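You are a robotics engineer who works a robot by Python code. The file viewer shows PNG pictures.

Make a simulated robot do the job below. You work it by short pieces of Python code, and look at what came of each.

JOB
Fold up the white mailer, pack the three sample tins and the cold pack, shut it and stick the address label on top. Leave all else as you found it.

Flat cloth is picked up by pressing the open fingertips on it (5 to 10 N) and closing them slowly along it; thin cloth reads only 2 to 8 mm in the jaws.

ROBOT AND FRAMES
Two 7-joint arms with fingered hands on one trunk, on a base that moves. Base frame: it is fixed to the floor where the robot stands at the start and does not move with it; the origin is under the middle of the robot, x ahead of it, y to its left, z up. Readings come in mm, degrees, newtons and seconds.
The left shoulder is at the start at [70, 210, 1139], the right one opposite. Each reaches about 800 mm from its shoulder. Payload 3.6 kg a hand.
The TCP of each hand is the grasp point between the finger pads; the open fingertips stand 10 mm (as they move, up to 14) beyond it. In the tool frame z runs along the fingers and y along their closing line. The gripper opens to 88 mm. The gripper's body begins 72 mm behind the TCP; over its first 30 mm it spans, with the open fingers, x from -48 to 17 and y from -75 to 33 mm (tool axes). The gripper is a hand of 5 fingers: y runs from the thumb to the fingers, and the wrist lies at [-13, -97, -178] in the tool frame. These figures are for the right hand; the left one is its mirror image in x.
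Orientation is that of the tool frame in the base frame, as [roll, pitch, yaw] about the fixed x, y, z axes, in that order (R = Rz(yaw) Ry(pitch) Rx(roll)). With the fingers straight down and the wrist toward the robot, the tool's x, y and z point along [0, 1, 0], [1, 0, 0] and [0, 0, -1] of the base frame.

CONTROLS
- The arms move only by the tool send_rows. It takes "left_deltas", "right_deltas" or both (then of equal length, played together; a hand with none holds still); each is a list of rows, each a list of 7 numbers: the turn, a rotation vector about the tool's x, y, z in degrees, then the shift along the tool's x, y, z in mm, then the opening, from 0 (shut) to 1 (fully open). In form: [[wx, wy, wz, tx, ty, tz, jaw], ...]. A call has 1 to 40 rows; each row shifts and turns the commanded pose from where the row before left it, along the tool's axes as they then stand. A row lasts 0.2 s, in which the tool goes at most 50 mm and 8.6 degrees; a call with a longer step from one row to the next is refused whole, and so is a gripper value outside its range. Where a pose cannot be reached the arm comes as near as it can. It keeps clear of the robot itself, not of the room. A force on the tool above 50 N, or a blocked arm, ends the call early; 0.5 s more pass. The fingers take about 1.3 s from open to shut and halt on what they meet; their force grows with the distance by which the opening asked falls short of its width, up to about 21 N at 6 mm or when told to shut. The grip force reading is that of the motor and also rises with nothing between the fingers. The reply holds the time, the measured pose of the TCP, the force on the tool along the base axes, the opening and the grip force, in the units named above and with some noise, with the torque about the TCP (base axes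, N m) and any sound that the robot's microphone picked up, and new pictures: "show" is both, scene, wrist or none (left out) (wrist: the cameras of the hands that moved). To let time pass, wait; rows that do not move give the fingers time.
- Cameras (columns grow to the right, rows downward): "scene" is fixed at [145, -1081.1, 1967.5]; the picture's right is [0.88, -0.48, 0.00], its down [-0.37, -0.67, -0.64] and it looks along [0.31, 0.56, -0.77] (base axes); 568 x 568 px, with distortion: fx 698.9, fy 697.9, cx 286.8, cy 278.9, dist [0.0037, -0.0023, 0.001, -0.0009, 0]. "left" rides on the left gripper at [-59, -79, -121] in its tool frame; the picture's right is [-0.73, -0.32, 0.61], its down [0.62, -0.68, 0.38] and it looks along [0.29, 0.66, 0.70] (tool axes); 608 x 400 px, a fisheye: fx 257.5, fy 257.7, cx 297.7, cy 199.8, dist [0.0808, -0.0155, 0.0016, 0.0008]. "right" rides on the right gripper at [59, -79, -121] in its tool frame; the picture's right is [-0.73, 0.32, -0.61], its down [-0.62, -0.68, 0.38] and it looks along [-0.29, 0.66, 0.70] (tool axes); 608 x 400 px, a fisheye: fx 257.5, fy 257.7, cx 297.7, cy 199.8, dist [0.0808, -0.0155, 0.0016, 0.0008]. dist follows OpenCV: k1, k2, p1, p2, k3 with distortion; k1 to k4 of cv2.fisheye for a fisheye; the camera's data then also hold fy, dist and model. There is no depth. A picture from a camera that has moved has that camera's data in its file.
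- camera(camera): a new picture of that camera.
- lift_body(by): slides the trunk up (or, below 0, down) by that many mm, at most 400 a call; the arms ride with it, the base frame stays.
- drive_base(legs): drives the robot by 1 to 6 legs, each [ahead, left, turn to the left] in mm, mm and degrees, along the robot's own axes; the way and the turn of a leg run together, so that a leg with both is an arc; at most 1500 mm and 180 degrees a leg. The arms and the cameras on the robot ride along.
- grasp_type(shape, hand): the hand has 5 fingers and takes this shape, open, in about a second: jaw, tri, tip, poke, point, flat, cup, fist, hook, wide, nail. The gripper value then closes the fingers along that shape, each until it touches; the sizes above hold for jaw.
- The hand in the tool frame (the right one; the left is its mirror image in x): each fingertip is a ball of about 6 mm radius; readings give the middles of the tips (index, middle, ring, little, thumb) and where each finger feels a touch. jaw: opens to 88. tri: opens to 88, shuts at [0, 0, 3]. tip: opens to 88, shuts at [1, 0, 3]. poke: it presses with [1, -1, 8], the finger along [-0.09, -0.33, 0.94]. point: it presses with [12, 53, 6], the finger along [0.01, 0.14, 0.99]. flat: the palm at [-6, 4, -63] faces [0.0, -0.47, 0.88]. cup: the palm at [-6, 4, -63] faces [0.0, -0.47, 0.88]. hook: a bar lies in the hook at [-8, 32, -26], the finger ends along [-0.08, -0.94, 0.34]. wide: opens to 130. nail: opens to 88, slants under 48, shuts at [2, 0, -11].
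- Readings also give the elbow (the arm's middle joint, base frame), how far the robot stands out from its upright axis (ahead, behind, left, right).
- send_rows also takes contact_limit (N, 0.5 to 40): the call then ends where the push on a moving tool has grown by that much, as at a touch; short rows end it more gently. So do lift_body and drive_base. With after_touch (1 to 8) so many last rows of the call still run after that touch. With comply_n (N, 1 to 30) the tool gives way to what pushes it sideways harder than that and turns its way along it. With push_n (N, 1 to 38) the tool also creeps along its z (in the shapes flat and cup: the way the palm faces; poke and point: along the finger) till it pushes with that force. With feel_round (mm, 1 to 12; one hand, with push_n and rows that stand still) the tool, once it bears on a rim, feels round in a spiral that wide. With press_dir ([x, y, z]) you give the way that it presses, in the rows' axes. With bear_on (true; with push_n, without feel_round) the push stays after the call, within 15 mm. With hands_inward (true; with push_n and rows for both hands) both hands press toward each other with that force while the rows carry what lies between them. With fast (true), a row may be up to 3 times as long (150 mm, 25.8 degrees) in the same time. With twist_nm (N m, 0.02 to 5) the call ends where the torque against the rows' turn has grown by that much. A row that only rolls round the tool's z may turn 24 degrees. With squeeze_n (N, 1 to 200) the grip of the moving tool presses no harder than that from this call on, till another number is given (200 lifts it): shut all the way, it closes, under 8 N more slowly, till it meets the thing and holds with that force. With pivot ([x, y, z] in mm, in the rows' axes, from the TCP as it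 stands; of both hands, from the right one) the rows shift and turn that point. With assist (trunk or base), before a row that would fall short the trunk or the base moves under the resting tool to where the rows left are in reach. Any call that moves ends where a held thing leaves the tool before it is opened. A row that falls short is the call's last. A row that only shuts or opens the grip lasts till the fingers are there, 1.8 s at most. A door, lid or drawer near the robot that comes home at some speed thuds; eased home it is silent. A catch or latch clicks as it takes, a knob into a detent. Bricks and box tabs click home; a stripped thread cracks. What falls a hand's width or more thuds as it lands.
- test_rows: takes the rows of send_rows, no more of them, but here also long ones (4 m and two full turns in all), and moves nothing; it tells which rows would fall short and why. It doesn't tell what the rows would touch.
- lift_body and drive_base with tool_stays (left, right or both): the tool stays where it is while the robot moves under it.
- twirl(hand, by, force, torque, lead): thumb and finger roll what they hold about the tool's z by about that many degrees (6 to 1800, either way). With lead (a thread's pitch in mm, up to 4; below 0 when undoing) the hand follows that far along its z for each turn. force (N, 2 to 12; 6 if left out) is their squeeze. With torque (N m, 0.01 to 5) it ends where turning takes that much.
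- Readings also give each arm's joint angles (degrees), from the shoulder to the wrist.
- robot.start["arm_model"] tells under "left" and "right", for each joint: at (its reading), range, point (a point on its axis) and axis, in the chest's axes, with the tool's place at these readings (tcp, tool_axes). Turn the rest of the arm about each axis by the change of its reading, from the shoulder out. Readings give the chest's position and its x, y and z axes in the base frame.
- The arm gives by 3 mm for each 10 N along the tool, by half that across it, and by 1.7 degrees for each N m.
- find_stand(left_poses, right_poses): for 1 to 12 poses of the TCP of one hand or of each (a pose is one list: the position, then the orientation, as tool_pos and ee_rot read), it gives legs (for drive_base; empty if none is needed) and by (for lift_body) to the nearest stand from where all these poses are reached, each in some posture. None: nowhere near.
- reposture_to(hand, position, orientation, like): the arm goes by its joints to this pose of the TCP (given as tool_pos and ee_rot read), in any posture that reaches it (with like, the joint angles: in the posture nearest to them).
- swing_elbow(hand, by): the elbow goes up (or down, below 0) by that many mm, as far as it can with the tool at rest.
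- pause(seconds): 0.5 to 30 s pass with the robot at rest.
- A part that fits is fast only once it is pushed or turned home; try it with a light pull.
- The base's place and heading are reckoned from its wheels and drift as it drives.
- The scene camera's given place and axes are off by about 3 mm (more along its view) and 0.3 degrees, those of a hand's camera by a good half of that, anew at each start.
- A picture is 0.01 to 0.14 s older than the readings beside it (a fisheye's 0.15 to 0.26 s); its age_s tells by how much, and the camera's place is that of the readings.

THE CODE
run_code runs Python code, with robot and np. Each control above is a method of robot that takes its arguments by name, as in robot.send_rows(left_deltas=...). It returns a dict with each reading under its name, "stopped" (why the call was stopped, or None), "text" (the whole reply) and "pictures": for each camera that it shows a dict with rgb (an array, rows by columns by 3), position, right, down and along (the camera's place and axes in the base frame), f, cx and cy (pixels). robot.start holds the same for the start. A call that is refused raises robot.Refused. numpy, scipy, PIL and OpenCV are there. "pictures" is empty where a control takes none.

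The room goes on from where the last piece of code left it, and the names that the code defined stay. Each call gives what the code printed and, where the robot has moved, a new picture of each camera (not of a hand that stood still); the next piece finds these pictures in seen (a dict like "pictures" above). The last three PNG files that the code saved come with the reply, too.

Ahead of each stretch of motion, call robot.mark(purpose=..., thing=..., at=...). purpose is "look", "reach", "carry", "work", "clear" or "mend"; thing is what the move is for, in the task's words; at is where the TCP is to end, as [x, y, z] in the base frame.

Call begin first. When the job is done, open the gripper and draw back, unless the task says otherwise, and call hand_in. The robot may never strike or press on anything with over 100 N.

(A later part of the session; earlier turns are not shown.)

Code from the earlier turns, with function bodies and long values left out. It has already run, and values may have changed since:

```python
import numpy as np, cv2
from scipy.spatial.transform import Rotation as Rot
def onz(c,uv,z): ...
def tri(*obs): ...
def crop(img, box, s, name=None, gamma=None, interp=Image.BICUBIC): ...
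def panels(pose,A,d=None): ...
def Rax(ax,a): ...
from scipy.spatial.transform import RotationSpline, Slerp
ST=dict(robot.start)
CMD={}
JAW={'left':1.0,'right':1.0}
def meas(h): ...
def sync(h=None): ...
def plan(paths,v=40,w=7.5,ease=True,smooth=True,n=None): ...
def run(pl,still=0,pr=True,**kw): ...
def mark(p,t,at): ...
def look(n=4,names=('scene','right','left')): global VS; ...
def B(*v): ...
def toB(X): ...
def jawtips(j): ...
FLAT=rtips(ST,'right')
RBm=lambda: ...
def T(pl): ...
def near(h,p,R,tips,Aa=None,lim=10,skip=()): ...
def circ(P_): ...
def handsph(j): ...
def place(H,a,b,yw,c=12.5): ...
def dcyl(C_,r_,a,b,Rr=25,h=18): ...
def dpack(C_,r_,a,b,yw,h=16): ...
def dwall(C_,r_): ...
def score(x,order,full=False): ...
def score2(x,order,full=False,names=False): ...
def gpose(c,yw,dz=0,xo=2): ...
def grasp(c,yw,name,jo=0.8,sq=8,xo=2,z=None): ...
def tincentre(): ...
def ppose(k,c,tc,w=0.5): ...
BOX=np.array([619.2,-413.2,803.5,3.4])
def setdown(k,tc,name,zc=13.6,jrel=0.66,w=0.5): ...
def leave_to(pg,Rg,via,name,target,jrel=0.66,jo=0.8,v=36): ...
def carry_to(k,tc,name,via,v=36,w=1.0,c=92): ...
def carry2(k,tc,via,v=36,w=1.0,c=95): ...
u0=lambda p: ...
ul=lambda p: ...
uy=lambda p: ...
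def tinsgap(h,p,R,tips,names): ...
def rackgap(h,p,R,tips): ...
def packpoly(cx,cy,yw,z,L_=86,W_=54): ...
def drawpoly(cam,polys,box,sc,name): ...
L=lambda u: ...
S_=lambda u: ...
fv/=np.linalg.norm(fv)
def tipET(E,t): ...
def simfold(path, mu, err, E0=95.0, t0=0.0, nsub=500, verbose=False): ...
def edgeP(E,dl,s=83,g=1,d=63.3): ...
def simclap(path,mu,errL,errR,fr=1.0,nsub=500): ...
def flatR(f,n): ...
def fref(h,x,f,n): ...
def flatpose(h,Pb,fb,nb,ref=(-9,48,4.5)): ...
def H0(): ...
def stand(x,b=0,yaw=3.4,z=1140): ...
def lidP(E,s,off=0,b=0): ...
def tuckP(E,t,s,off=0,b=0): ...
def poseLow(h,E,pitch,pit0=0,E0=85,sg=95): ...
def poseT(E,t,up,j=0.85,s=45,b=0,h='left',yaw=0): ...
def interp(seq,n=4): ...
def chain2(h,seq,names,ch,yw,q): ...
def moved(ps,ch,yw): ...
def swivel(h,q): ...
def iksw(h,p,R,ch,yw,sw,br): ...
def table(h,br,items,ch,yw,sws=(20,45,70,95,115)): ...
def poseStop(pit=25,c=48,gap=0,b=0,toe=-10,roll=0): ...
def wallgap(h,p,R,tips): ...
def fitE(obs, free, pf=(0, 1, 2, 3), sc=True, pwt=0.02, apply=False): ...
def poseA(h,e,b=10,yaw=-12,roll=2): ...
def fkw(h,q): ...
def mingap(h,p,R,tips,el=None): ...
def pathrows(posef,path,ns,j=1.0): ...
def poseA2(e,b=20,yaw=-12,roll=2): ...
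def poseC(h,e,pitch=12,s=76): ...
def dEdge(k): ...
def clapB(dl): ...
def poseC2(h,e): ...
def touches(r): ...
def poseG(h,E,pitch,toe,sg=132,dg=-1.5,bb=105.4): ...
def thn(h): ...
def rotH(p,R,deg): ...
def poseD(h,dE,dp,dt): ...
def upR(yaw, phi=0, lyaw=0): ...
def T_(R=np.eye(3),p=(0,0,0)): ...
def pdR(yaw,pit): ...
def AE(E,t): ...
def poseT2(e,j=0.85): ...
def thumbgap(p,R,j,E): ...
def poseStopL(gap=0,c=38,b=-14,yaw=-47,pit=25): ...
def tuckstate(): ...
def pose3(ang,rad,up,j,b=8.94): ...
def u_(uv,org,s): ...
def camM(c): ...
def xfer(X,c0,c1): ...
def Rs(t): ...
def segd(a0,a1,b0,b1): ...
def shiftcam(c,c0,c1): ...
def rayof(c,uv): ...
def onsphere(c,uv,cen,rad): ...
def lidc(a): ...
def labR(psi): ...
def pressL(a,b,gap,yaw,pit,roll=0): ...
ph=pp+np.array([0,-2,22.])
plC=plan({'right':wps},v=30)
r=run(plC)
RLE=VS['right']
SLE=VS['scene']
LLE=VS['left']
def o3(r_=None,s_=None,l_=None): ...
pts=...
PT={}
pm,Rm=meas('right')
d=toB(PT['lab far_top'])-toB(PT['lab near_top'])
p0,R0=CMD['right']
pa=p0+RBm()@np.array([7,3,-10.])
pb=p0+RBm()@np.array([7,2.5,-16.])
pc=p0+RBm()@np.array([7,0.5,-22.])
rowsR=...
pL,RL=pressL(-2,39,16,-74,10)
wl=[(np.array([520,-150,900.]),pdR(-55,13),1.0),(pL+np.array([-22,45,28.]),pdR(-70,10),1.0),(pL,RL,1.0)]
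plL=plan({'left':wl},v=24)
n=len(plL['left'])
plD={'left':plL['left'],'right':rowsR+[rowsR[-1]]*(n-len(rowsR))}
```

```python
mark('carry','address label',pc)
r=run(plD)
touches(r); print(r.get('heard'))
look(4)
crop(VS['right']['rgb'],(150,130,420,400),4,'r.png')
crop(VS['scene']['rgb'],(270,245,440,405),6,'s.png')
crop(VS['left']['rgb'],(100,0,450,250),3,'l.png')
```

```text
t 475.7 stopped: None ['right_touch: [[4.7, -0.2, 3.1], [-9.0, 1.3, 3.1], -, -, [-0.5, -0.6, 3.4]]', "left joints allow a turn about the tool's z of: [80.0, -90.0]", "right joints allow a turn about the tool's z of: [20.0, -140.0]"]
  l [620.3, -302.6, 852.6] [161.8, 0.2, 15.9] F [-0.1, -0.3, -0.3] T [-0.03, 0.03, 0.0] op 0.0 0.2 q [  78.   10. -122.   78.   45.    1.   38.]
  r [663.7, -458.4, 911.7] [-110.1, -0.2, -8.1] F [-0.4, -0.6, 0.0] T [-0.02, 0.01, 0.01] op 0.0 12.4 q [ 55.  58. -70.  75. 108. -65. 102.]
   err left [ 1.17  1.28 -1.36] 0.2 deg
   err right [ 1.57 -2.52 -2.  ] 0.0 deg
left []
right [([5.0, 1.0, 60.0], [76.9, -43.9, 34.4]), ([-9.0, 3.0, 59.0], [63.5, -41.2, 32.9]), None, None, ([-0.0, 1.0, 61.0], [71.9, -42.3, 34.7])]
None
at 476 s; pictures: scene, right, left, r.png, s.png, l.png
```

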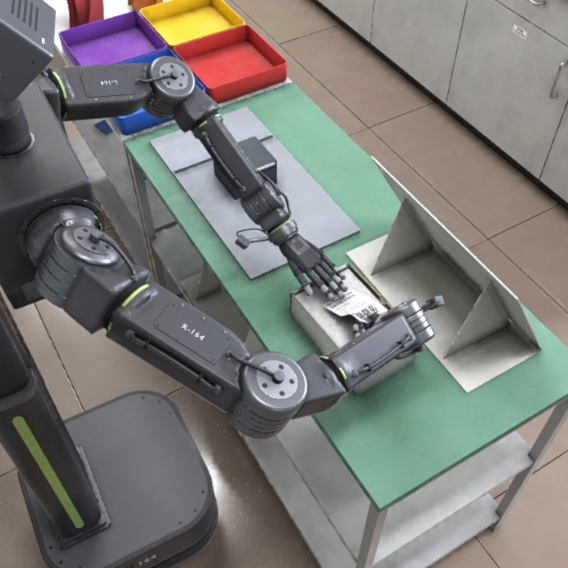

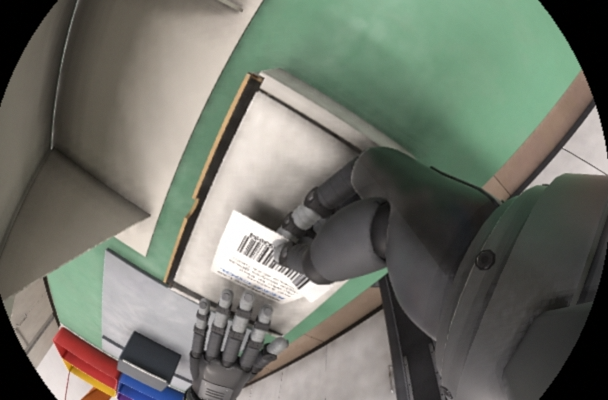

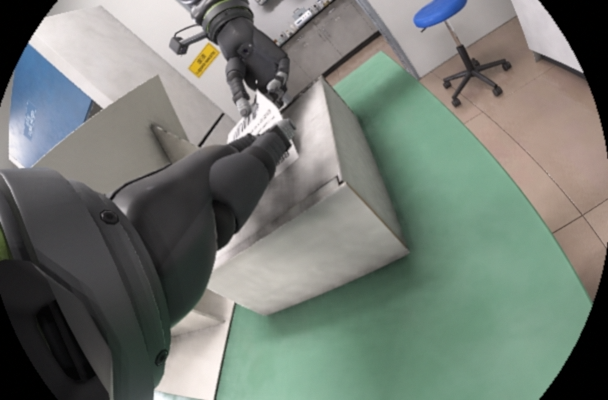

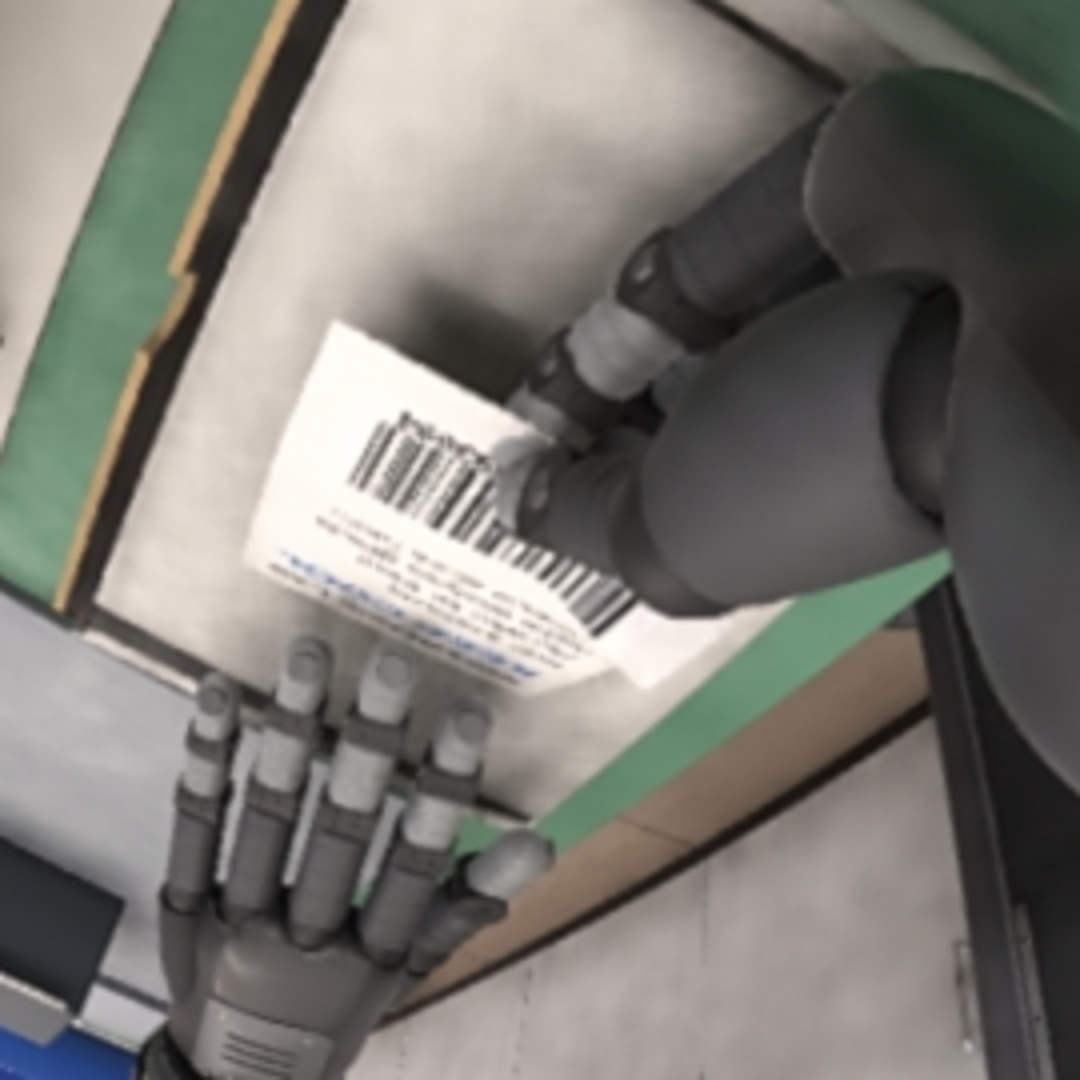

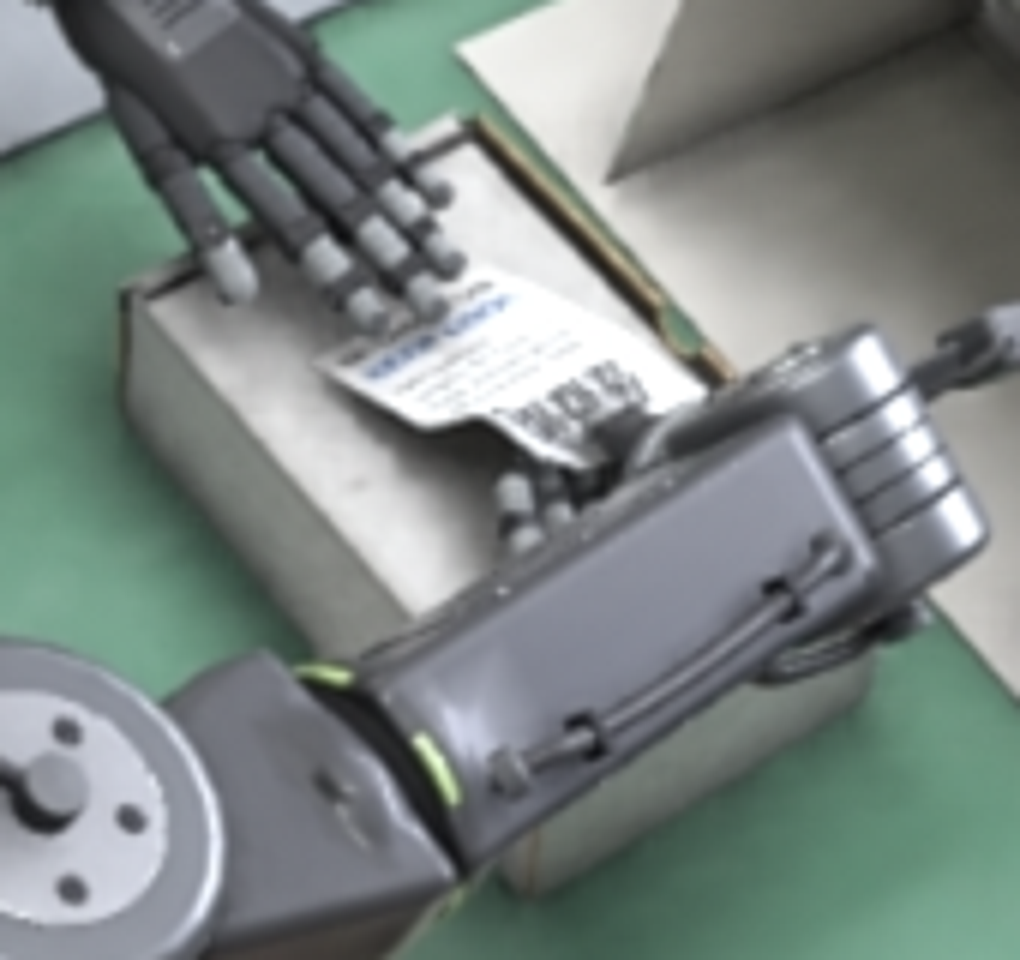

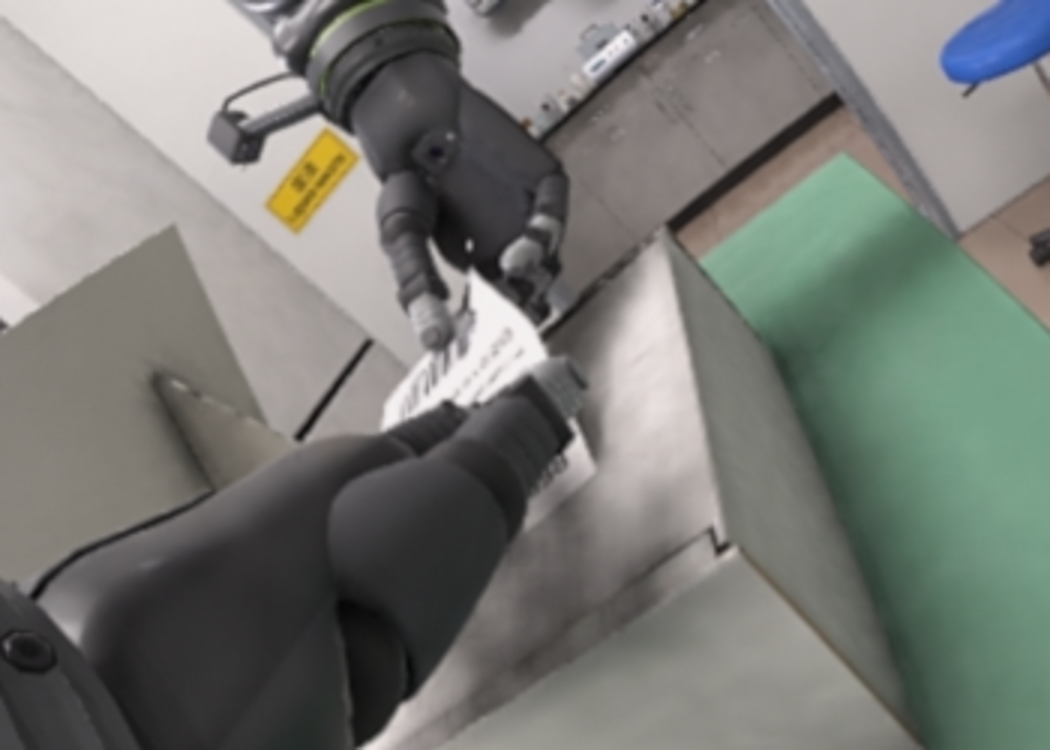

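```python
for nm,r_,s_,l_ in (('far_top',(243,560),(487,264),None),('near_top',(525,696),(312,365),(597,470))):
    ob=[(VS['right'],u_(r_,(150,130),4)),(VS['scene'],u_(s_,(270,245),6))]+([(VS['left'],u_(l_,(100,0),3))] if l_ else [])
    X,e=tri(*ob); print(nm,toB(X),e,[toB(onz(c,u,875.5)) for c,u in ob])
p2,R2=meas('left')
print([toB(p2+R2@np.array(t)).round(1) for t in ST['left_fingertips']])
```

```text
far_top [39.18 56.29 70.13] [0.2, 0.2] [array([39.35, 54.85, 71.5 ]), array([38.21, 55.24, 71.5 ])]
near_top [-36.42  52.88  72.79] [1.7, 0.7, 2.0] [array([-36.09,  56.28,  71.5 ]), array([-35.32,  53.14,  71.5 ]), array([-37.51,  50.57,  71.5 ])]
[array([-21.1,  43. ,  93.7]), array([-0.1, 37.2, 91.4]), array([16.2, 48.6, 91.7]), array([29.4, 73.7, 93.2]), array([-51.1,  74.2, 101.6])]
at 476 s; pictures: none, as the robot has not moved
```

```python
sync('left')
p2,R2=CMD['left']
sh=RBm()@np.array([0,-2.5,0.])
rows=[(p2+sh*min(1,d/8)+np.array([0,0,-d]),R2,1.0) for d in (4,8,11,13,15,17,19,21,23)]
mark('work','address label',rows[5][0])
r=run({'left':rows},contact_limit=7)
touches(r); print(r.get('heard'))
p2,R2=meas('left')
print([toB(p2+R2@np.array(t)).round(1) for t in ST['left_fingertips']])
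look(3)
crop(VS['right']['rgb'],(150,130,420,400),4,'r.png')
crop(VS['scene']['rgb'],(270,245,440,405),6,'s.png')
```

```text
t 478.2 stopped: None ['left_touch: [[-9.8, 79.9, -18.1], [8.3, 89.1, -14.1], [26.5, 80.8, -16.4], -, -]', 'right_touch: [[5.0, -0.6, 3.3], [-9.2, 0.4, 3.6], -, -, [0.7, 0.0, 1.7]]', "left joints allow a turn about the tool's z of: [70.0, -100.0]"]
  l [619.1, -307.0, 830.9] [161.2, 0.2, 16.0] F [0.8, -0.3, 6.2] T [-0.35, -0.17, 0.06] op 0.0 0.0 q [  74.    9. -122.   73.   44.    3.   37.]
  r [663.5, -458.0, 911.5] [-110.1, -0.2, -8.0] F [-0.7, 0.9, -0.6] T [0.0, -0.02, -0.03] op 0.0 12.2 q [ 55.  58. -70.  75. 108. -65. 102.]
   err left [-1.42 -1.91  1.3 ] 0.6 deg
left [([-10.0, 62.0, 4.0], [44.4, 38.7, -2.6]), ([8.0, 72.0, 3.0], [64.1, 32.3, -3.5]), ([26.0, 64.0, 5.0], [80.3, 44.2, -4.1]), None, None]
right [([5.0, 1.0, 60.0], [77.1, -43.2, 34.5]), ([-9.0, 2.0, 60.0], [63.3, -40.0, 33.4]), None, None, ([1.0, 1.0, 59.0], [72.5, -43.9, 34.5])]
None
[array([-22.1,  37.6,  74.6]), array([-2. , 32.2, 72.1]), array([15.5, 44.4, 72.5]), array([28.6, 69.1, 73.3]), array([-52.7,  70.4,  80.3])]
at 478 s; pictures: scene, left, r.png, s.png
```

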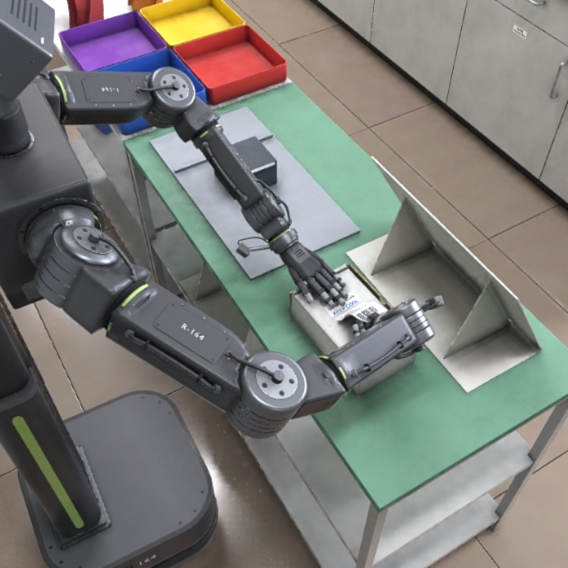

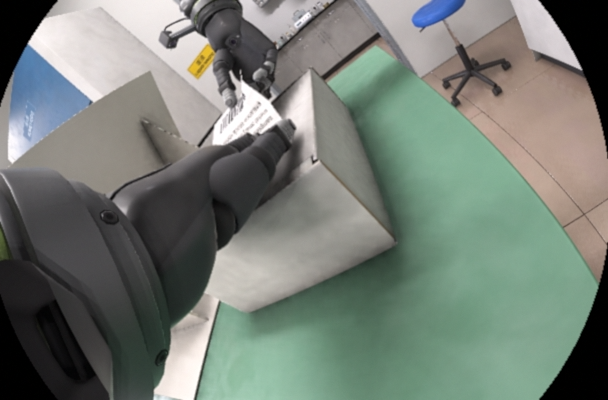

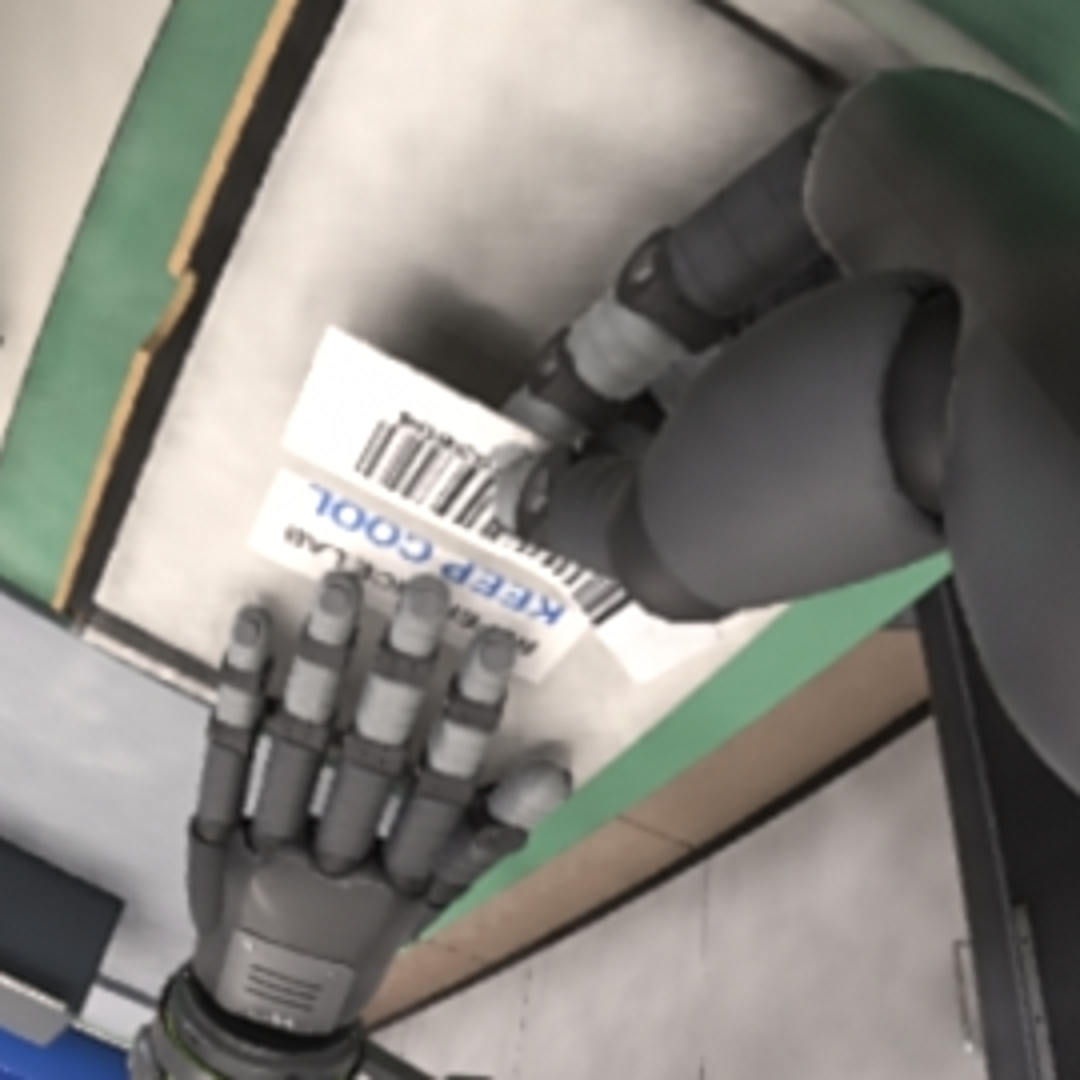

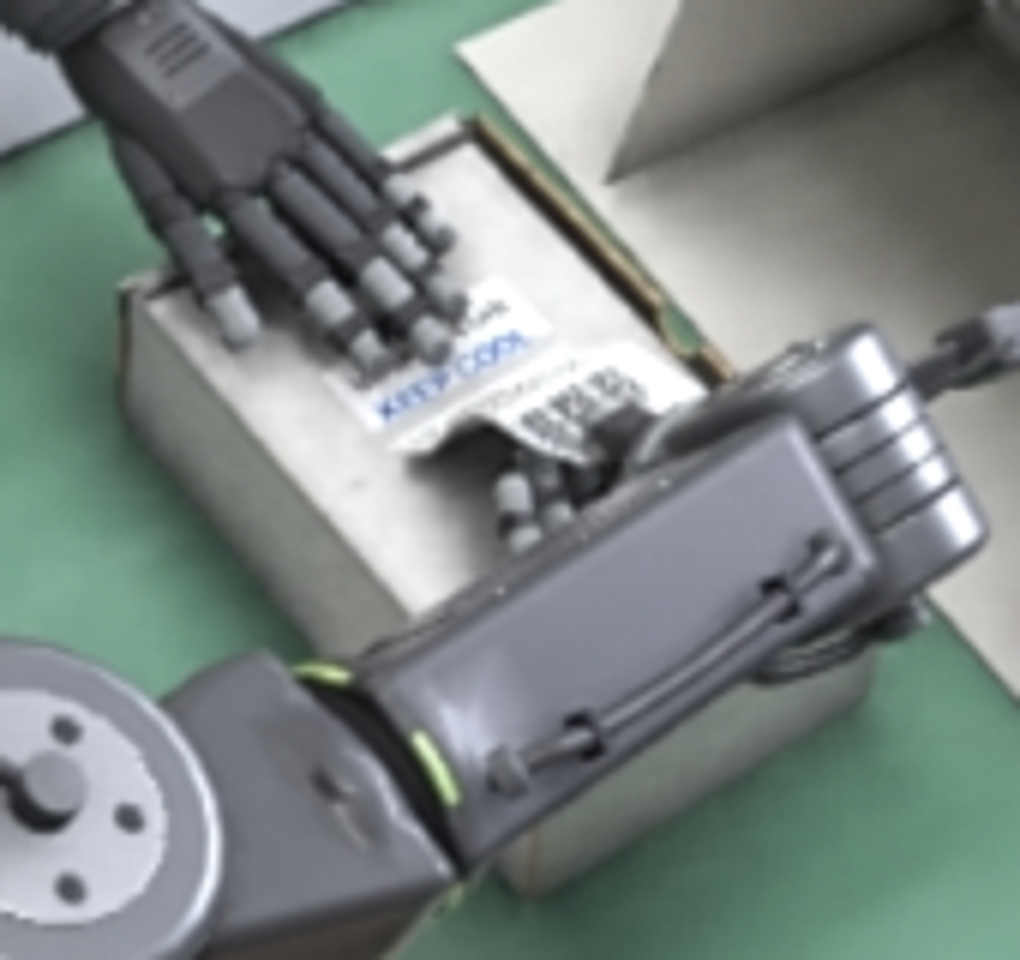

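```python
sync('right')
p0,R0=CMD['right']; print(toB(p0))
jo=0.16
def Pb(a,b,c): return B(a,b,c)
a0,b0,c0=toB(p0)
first=[(Pb(a0,b0-1,c0+3),R0,0.08),(Pb(a0,b0-3,c0+6),R0,jo),(Pb(a0,b0-9,c0+7),R0,jo)]
keep=(CMD['right'],JAW['right']); CMD['right']=first[-1][:2]; JAW['right']=jo
pl2=plan({'right':[(Pb(a0,-85,c0+8),R0,jo),(Pb(a0,-124,100),R0,jo),(Pb(a0,-138,72),R0,jo),(Pb(a0,-134,52),R0,jo)]},v=14,ease=True)
CMD['right'],JAW['right']=keep
plR={'right':first+pl2['right']}
for p,R,j in plR['right']: print(toB(p).round(0),near('right',p,R,jawtips(j),AE(-2,90),lim=12))
print([toB(p+R@t).round(1) for t in jawtips(jo)])
print(T(plR))
print([ (k,np.round([toB(x) for x in v],0).tolist()) for k,v in panels(BOX,AE(-2,90)).items() if k=='oR'])
```

```text
[  4.93 -45.28 107.5 ]
[  5. -46. 110.] ['lid-f1 7']
[  5. -48. 114.] ['lid-f1 8']
[  5. -54. 114.] ['lid-f1 9']
[  5. -59. 115.] ['lid-f1 9', 'sR-f1 12', 'iR-f1 12', 'dR-f1 12']
[  5. -69. 115.] ['lid-f1 10', 'oR-f1 10', 'sR-f1 8', 'iR-f1 8', 'dR-f1 10']
[  5. -83. 115.] ['oR-f1 8', 'sR-f1 8', 'iR-f1 10']
[  5. -97. 114.] ['oR-f1 10', 'sR-f1 10', 'iR-f1 11']
[   5. -109.  109.] ['oR-f1 9', 'sR-f1 9']
[   5. -121.  102.] ['oR-t1 10', 'sR-t1 10']
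[   5. -130.   92.] ['oR-t2 9', 'sR-t2 9']
[   5. -137.   80.] []
[   5. -138.   67.] ['oR-t4 8', 'sR-t4 8']
[   5. -136.   56.] ['eFR-t4 12', 'oR-t4 5', 'sR-t4 6', 'iR-t4 12']
[   5. -134.   52.] ['eFR-t4 8', 'oR-t4 4', 'sR-t4 7', 'iR-t4 10']
[array([   9.7, -136.7,   38.9]), array([  -4.3, -133.7,   38.8]), array([ -18.6, -133.1,   39.3]), array([ -32.9, -139.7,   41.8]), array([   6.5, -126.6,   64.1])]
test 14 rows: every row is in reach
right fingertips at the last pose, as now bent (base frame): [[677.0, -545.0, 852.0], [663.0, -543.0, 851.0], [649.0, -541.0, 858.0], [635.0, -550.0, 860.0], [672.0, -542.0, 860.0]]
True
Traceback (most recent call last):
  File "code285", line 15, in <module>
    print([ (k,np.round([toB(x) for x in v],0).tolist()) for k,v in panels(BOX,AE(-2,90)).items() if k=='oR'])
                                                                    ~~~~~~^^^^^^^^^^^^^^^
  File "code5", line 16, in panels
    TF=T0@hinge((D,0,0),(0,-1,0),A['F']);TB=T0@hinge((-D,0,0),(0,1,0),A['B'])
                                 ~^^^^^
KeyError: 'F'
at 478 s; pictures: scene
```

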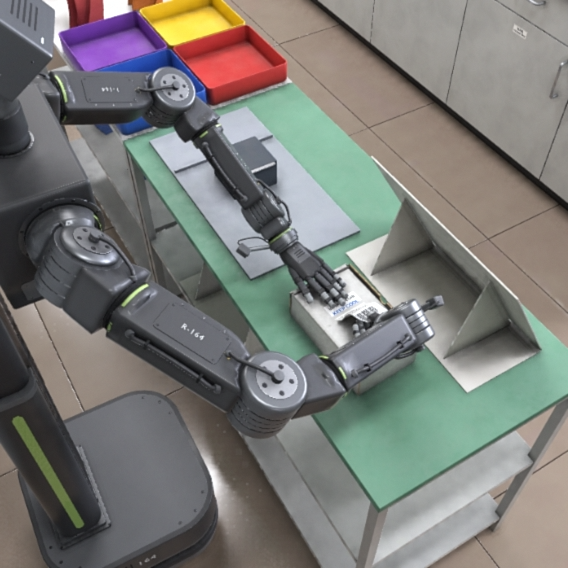

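```python
part1={'right':plR['right'][:6]}
mark('clear','address label',part1['right'][-1][0])
r=run(part1,contact_limit=4)
touches(r); print(r.get('heard'))
look(3)
crop(VS['right']['rgb'],(150,130,420,400),4,'r.png')
crop(VS['scene']['rgb'],(270,245,440,405),6,'s.png')
crop(VS['left']['rgb'],(150,0,400,220),4,'l.png')
```

```text
t 480.6 stopped: None ['left_touch: [[-10.3, 79.2, -17.2], [9.3, 87.5, -12.6], -, -, -]', "right joints allow a turn about the tool's z of: [20.0, -130.0]"]
  l [620.3, -308.1, 833.3] [160.9, 0.2, 15.7] F [-0.6, -2.0, 7.3] T [-0.42, -0.13, -0.01] op 80.7 0.1 q [  74.    9. -122.   73.   44.    3.   37.]
  r [668.9, -494.7, 922.5] [-110.1, -0.2, -8.0] F [1.0, 0.1, 0.5] T [-0.06, 0.02, 0.0] op 16.0 0.1 q [ 56.  58. -68.  68. 110. -70.  96.]
   err right [2.04 0.89 3.  ] 0.0 deg
left [([-10.0, 62.0, 5.0], [44.5, 38.0, -0.9]), ([9.0, 71.0, 5.0], [65.5, 32.4, -2.6]), None, None, None]
right []
None
at 481 s; pictures: scene, right, left, r.png, s.png, l.png
```

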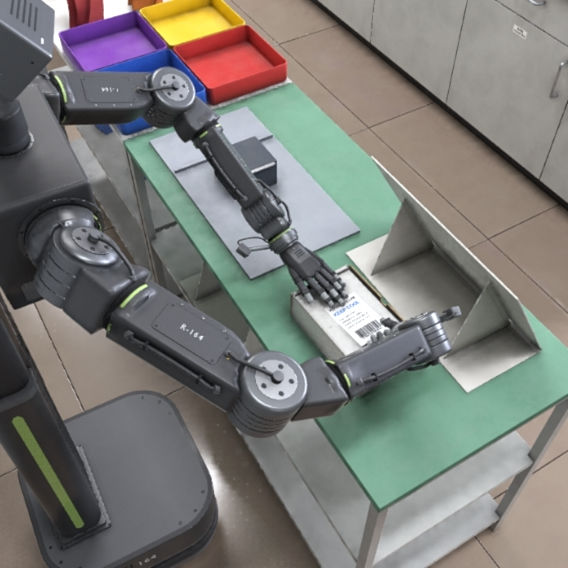

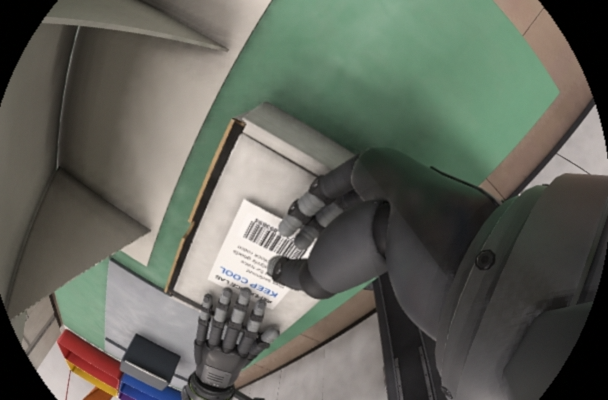

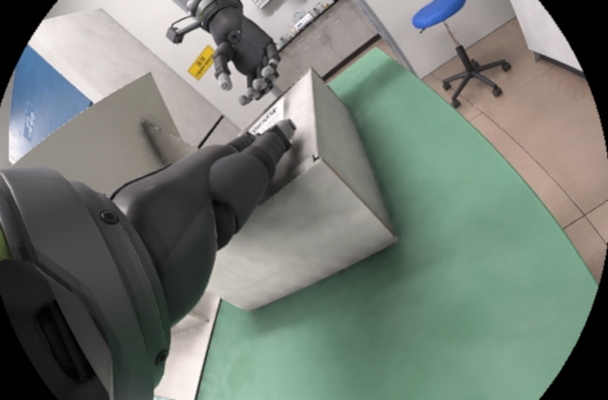

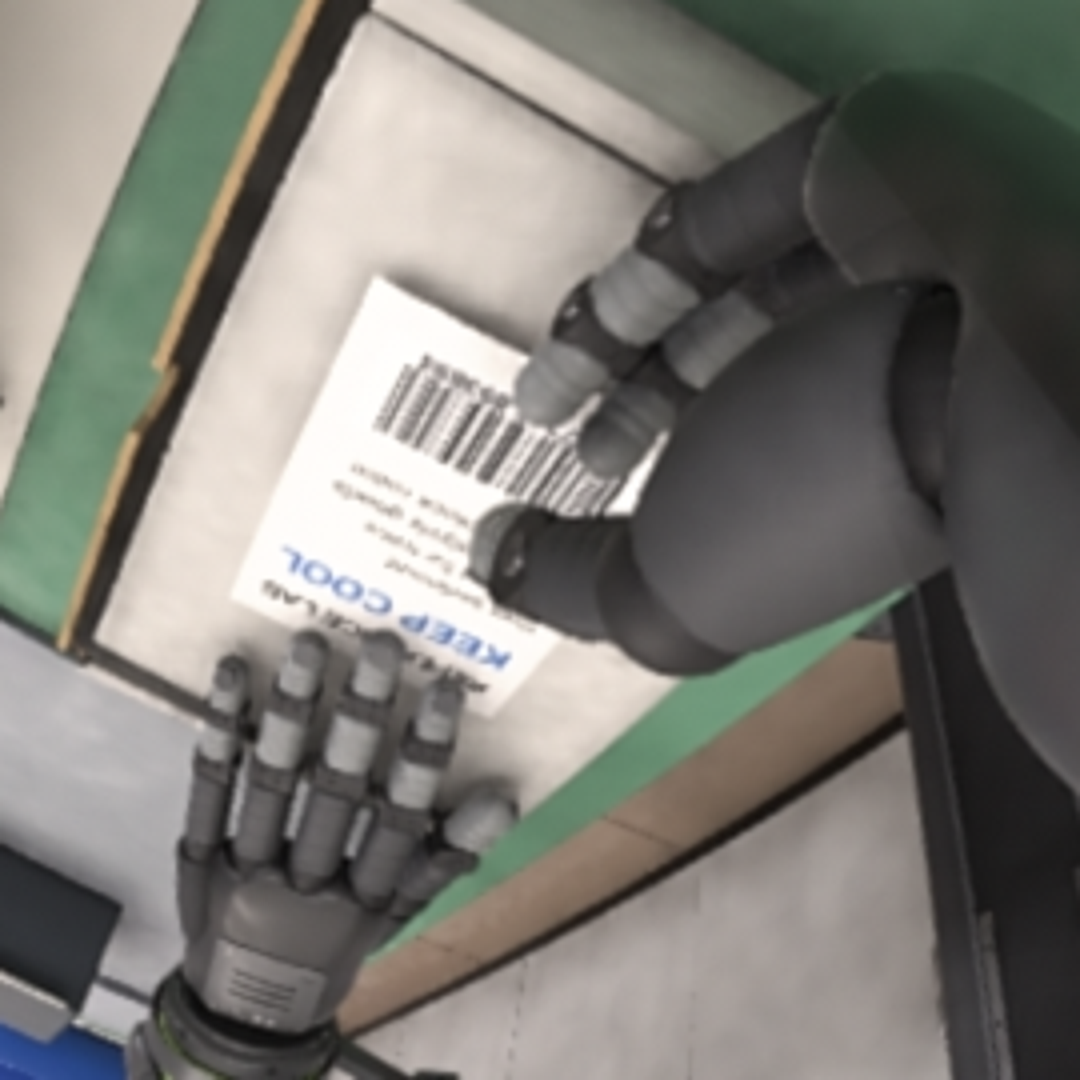

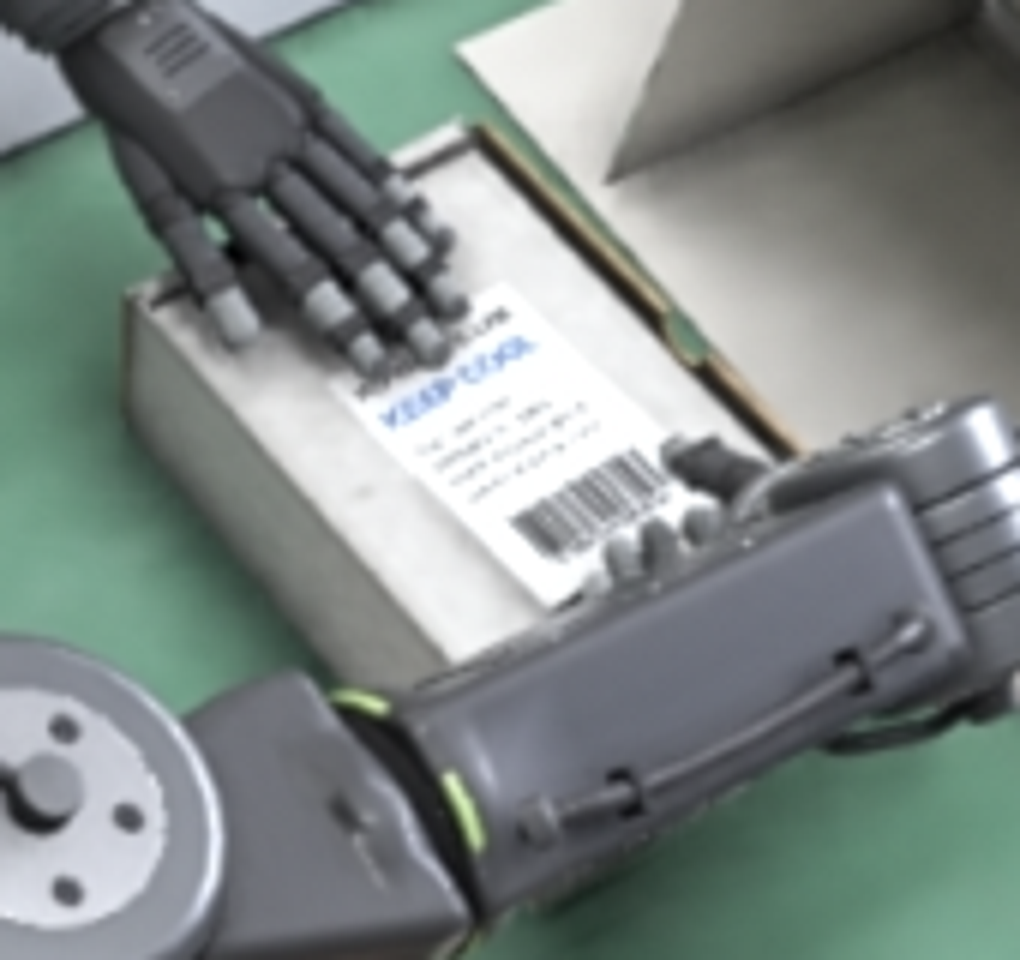

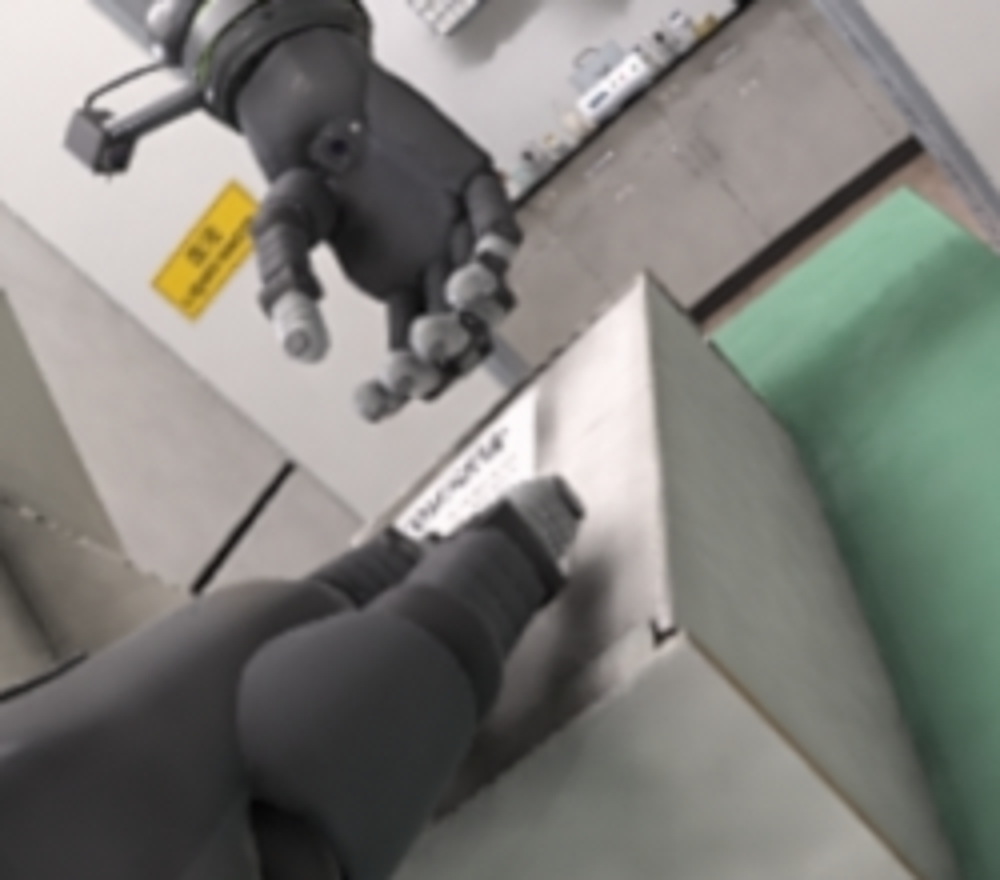

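```python
BOX[1]-=2.3; BOX[0]+=0.5
sync('right')
p0,R0=CMD['right']; print(toB(p0))
pl2=plan({'right':[(Pb(3,-112,110),R0,jo),(Pb(2,-134,88),R0,jo),(Pb(1,-139,68),R0,jo),(Pb(1,-136,50),R0,jo)]},v=16)
for p,R,j in pl2['right']: print(toB(p).round(0),near('right',p,R,jawtips(j),AE(-2,90),lim=12))
if T(pl2):
    mark('reach','mailer',Pb(1,-130,50))
    r=run(pl2)
    sync('right'); p0,R0=CMD['right']; print(toB(p0))
    eb=RBm()@np.array([0,1.,0])
    r=run({'right':[(p0+eb*d,R0,jo) for d in np.arange(1.5,13,1.5)]},contact_limit=1.8)
    touches(r); print(toB(meas('right')[0]))
    look(3)
    crop(VS['right']['rgb'],(150,130,420,400),4,'r.png')
    crop(VS['scene']['rgb'],(270,245,440,405),6,'s.png')
```

```text
[  6.75 -79.98 118.5 ]
[  6. -85. 118.] ['oR-f1 11', 'sR-f1 11']
[  5. -96. 116.] ['oR-f1 12', 'sR-f1 12']
[   3. -109.  111.] ['oR-f1 10', 'sR-f1 10']
[   2. -121.  104.] ['oR-t1 11', 'sR-t1 11']
[   2. -131.   93.] ['oR-t2 10', 'sR-t2 10']
[   2. -137.   80.] []
[   1. -139.   66.] ['oR-t4 9', 'sR-t4 9']
[   1. -137.   55.] ['oR-t4 7', 'sR-t4 8']
[   1. -136.   50.] ['eFR-t4 10', 'oR-t4 6', 'sR-t4 9']
test 9 rows: every row is in reach
right fingertips at the last pose, as now bent (base frame): [[671.0, -553.0, 839.0], [658.0, -551.0, 839.0], [643.0, -552.0, 840.0], [630.0, -561.0, 842.0], [668.0, -545.0, 864.0]]
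t 483.0 stopped: None ['left_touch: [[-10.4, 79.2, -15.9], [8.9, 88.5, -11.7], -, -, -]', "right joints allow a turn about the tool's z of: [10.0, -100.0]"]
  l [620.5, -307.8, 833.8] [160.8, 0.2, 15.7] F [-0.6, -1.7, 7.5] T [-0.54, -0.16, -0.03] op 0.0 0.0 q [  74.    9. -122.   73.   44.    3.   37.]
  r [667.5, -553.2, 850.1] [-110.3, 0.1, -7.9] F [0.5, 0.1, 0.3] T [-0.03, 0.03, 0.01] op 16.0 0.1 q [ 52.  49. -66.  41. 112. -74.  76.]
   err right [-0.66 -2.19 -3.9 ] 0.4 deg
[   0.14 -138.13   46.1 ]
t 484.5 stopped: stopped in row 5 (right hand): the force on the tool changed by as much as was asked; the commanded pose now lies on the row's line, as far along as the tool got ['left_touch: [[-9.8, 78.2, -14.5], [7.6, 86.7, -11.1], -, -, -]', 'right_touch: [-, -, -, -, [-5.2, -13.7, 9.5]]', "right joints allow a turn about the tool's z of: [10.0, -100.0]", "stopped in row 5 (right hand): the force on the tool changed by as much as was asked; the commanded pose now lies on the row's line, as far along as the tool got"]
  l [621.2, -306.4, 833.7] [160.4, 0.2, 15.8] F [0.0, -0.8, 4.2] T [-0.32, -0.1, -0.02] op 80.7 0.1 q [  74.    9. -121.   74.   44.    3.   37.]
  r [666.9, -549.6, 850.3] [-110.2, 0.2, -7.8] F [0.2, -2.0, -0.5] T [-0.01, -0.03, 0.01] op 14.6 0.1 q [ 53.  50. -69.  43. 114. -72.  76.]
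left [([-10.0, 62.0, 8.0], [45.8, 42.4, -2.8]), ([8.0, 71.0, 7.0], [64.6, 36.7, -3.2]), None, None, None]
right [None, None, None, None, ([-5.0, -8.0, 72.0], [64.4, -120.0, -16.5])]
[  -0.13 -134.49   46.3 ]
at 484 s; pictures: scene, right, r.png, s.png
```

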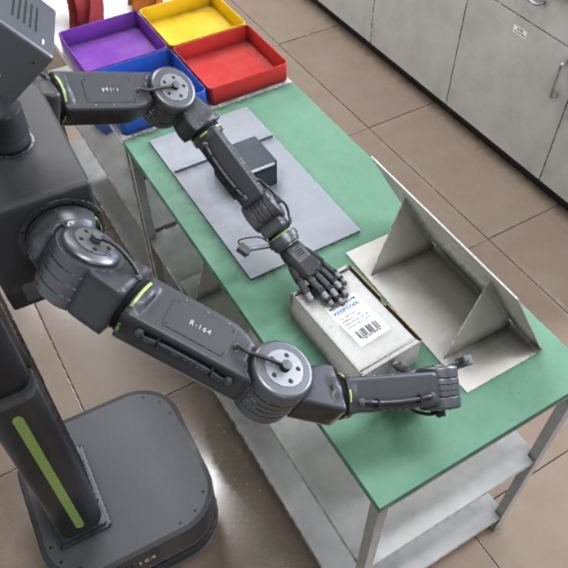

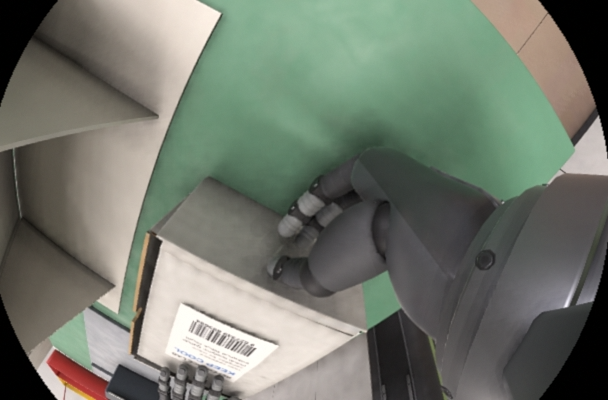

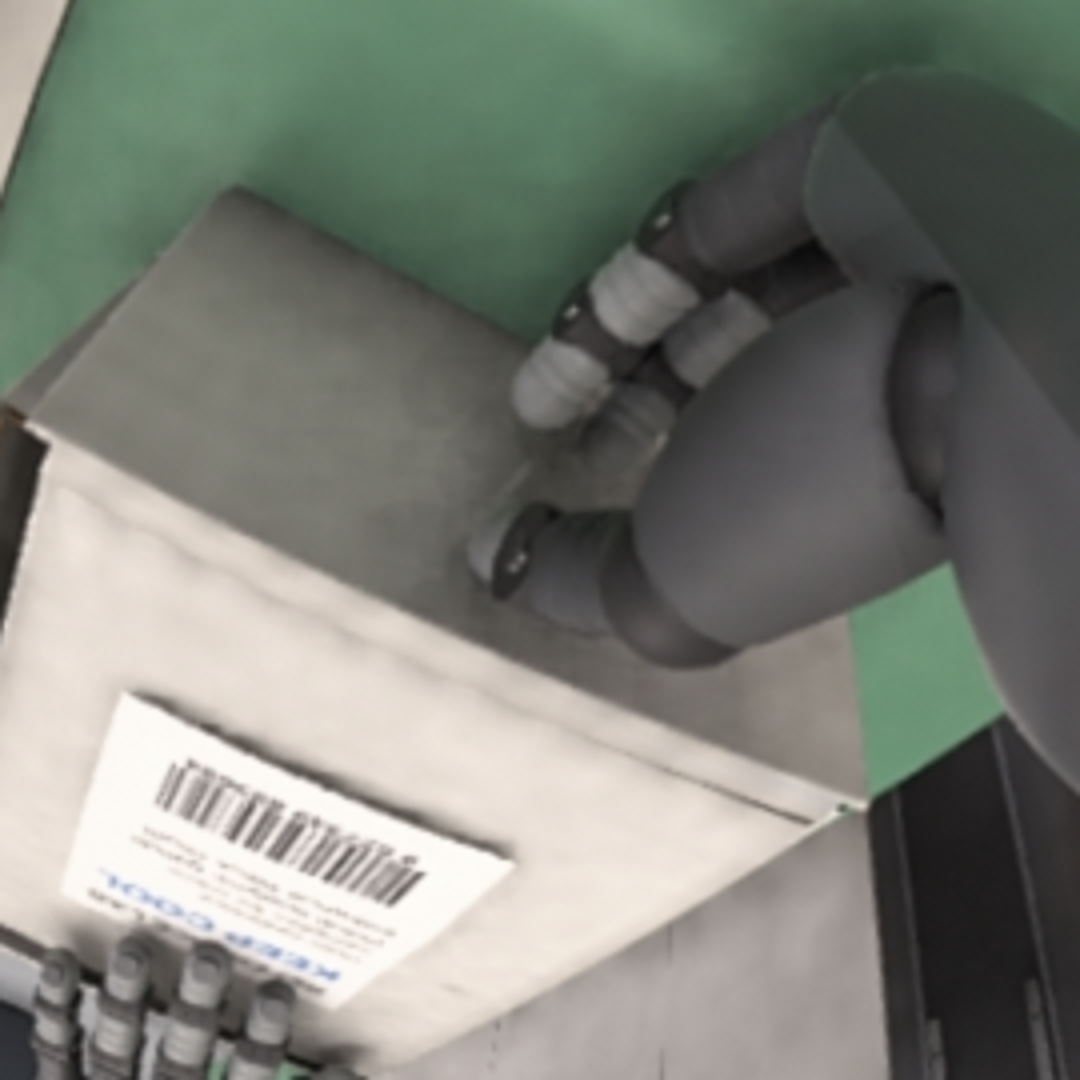

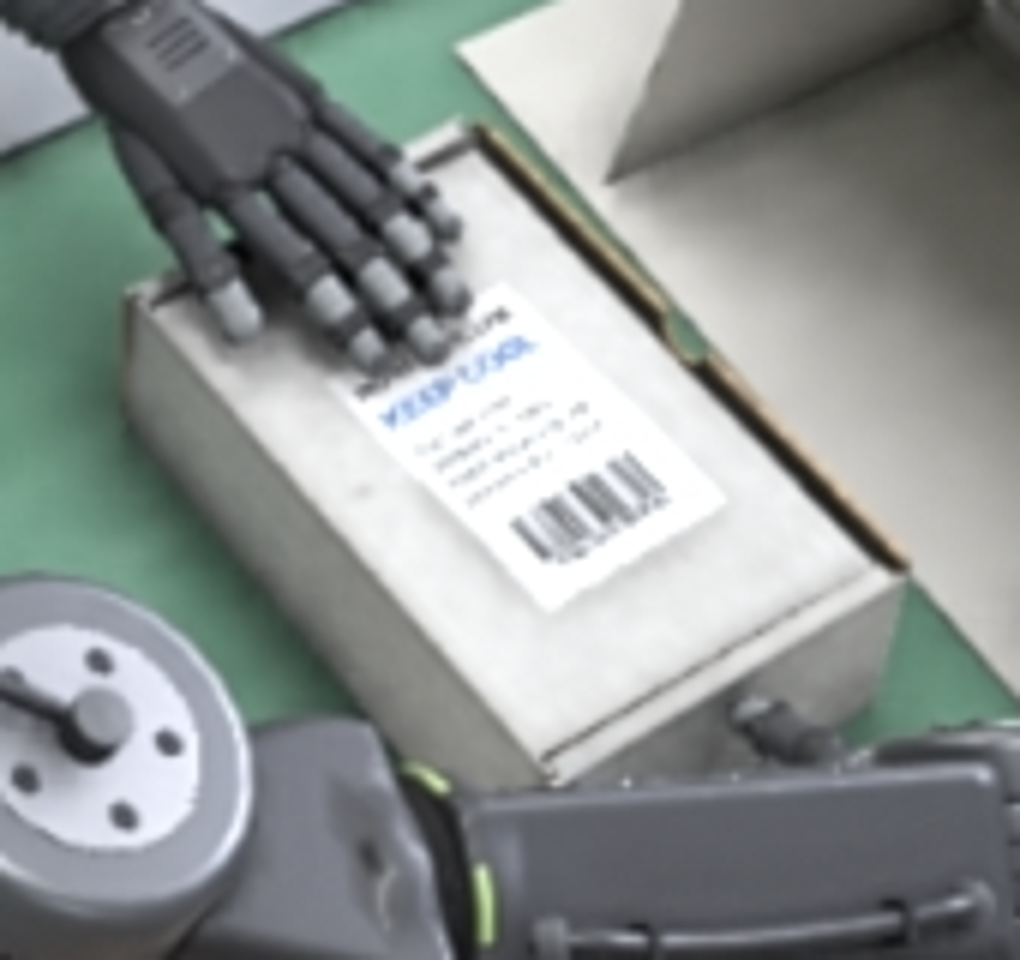

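```python
p2,R2=CMD['left']
pm2,Rm2=meas('left')
print(p2,pm2,[toB(pm2+Rm2@np.array(t)).round(1) for t in ST['left_fingertips']])
tipm=np.array([9.3,88,-16.])
piv2=p2+R2@tipm
fdir=R2@fv
# roll so that the little-finger side (+a) goes down
Rr=Rax(fdir,2.5)
if (Rr@R2@np.array([1,0,0.]))[2]>(R2@np.array([1,0,0.]))[2]: Rr=Rax(fdir,-2.5)
eb=RBm()@np.array([0,1.,0]); ea=RBm()@np.array([1.,0,0])
sl2=Slerp([0,1],Rot.from_matrix([R2,Rr@R2]))
rows=[]
for d,t in ((0,0.3),(2,0.7),(6,1),(12,1),(18,1),(24,1)):
    Rk=sl2([t]).as_matrix()[0]
    rows.append((piv2-eb*d-Rk@tipm,Rk,1.0))
SW0=VS['scene']; RW0=VS['right']
mark('work','address label',rows[-1][0])
r=run({'left':rows},push_n=7)
touches(r); print(r.get('heard'))
pm2,Rm2=meas('left'); print([toB(pm2+Rm2@np.array(t)).round(1) for t in ST['left_fingertips']])
look(3)
crop(VS['right']['rgb'],(150,130,420,400),4,'r.png')
crop(VS['scene']['rgb'],(270,245,440,405),6,'s.png')
```

```text
[ 620.52 -305.09  829.6 ] [ 621.2 -306.4  833.7] [array([-20.7,  43.4,  74.3]), array([-0.3, 36.7, 72.7]), array([16.3, 47.4, 76.1]), array([30.6, 71.3, 79.6]), array([-51.2,  74. ,  83.5])]
t 486.3 stopped: None ['left_touch: [[-9.6, 79.0, -15.4], [10.2, 88.3, -12.7], [27.1, 80.7, -16.1], -, -]', 'right_touch: [-, -, -, -, [-4.8, -14.7, 9.0]]', "left joints allow a turn about the tool's z of: [50.0, -90.0]"]
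  l [622.0, -330.8, 831.6] [159.8, 2.6, 16.5] F [0.1, 2.9, 6.4] T [-0.56, -0.17, 0.08] op 0.0 0.2 q [  74.    4. -123.   68.   46.    6.   40.]
  r [666.7, -549.7, 850.5] [-110.2, 0.1, -7.9] F [0.1, -2.5, -1.2] T [0.01, -0.03, -0.02] op 16.0 0.1 q [ 53.  50. -69.  43. 114. -72.  76.]
left [([-10.0, 62.0, 6.0], [47.2, 18.5, -2.7]), ([10.0, 72.0, 4.0], [68.6, 12.9, -2.9]), ([27.0, 64.0, 5.0], [83.5, 24.4, -3.1]), None, None]
right [None, None, None, None, ([-5.0, -9.0, 72.0], [64.6, -120.3, -15.2])]
None
[array([-19.8,  17.8,  75.4]), array([ 2.4, 13.3, 74.2]), array([17.6, 26.1, 74.6]), array([31.7, 48.6, 76. ]), array([-49.9,  50.3,  83.1])]
at 486 s; pictures: scene, left, r.png, s.png
```

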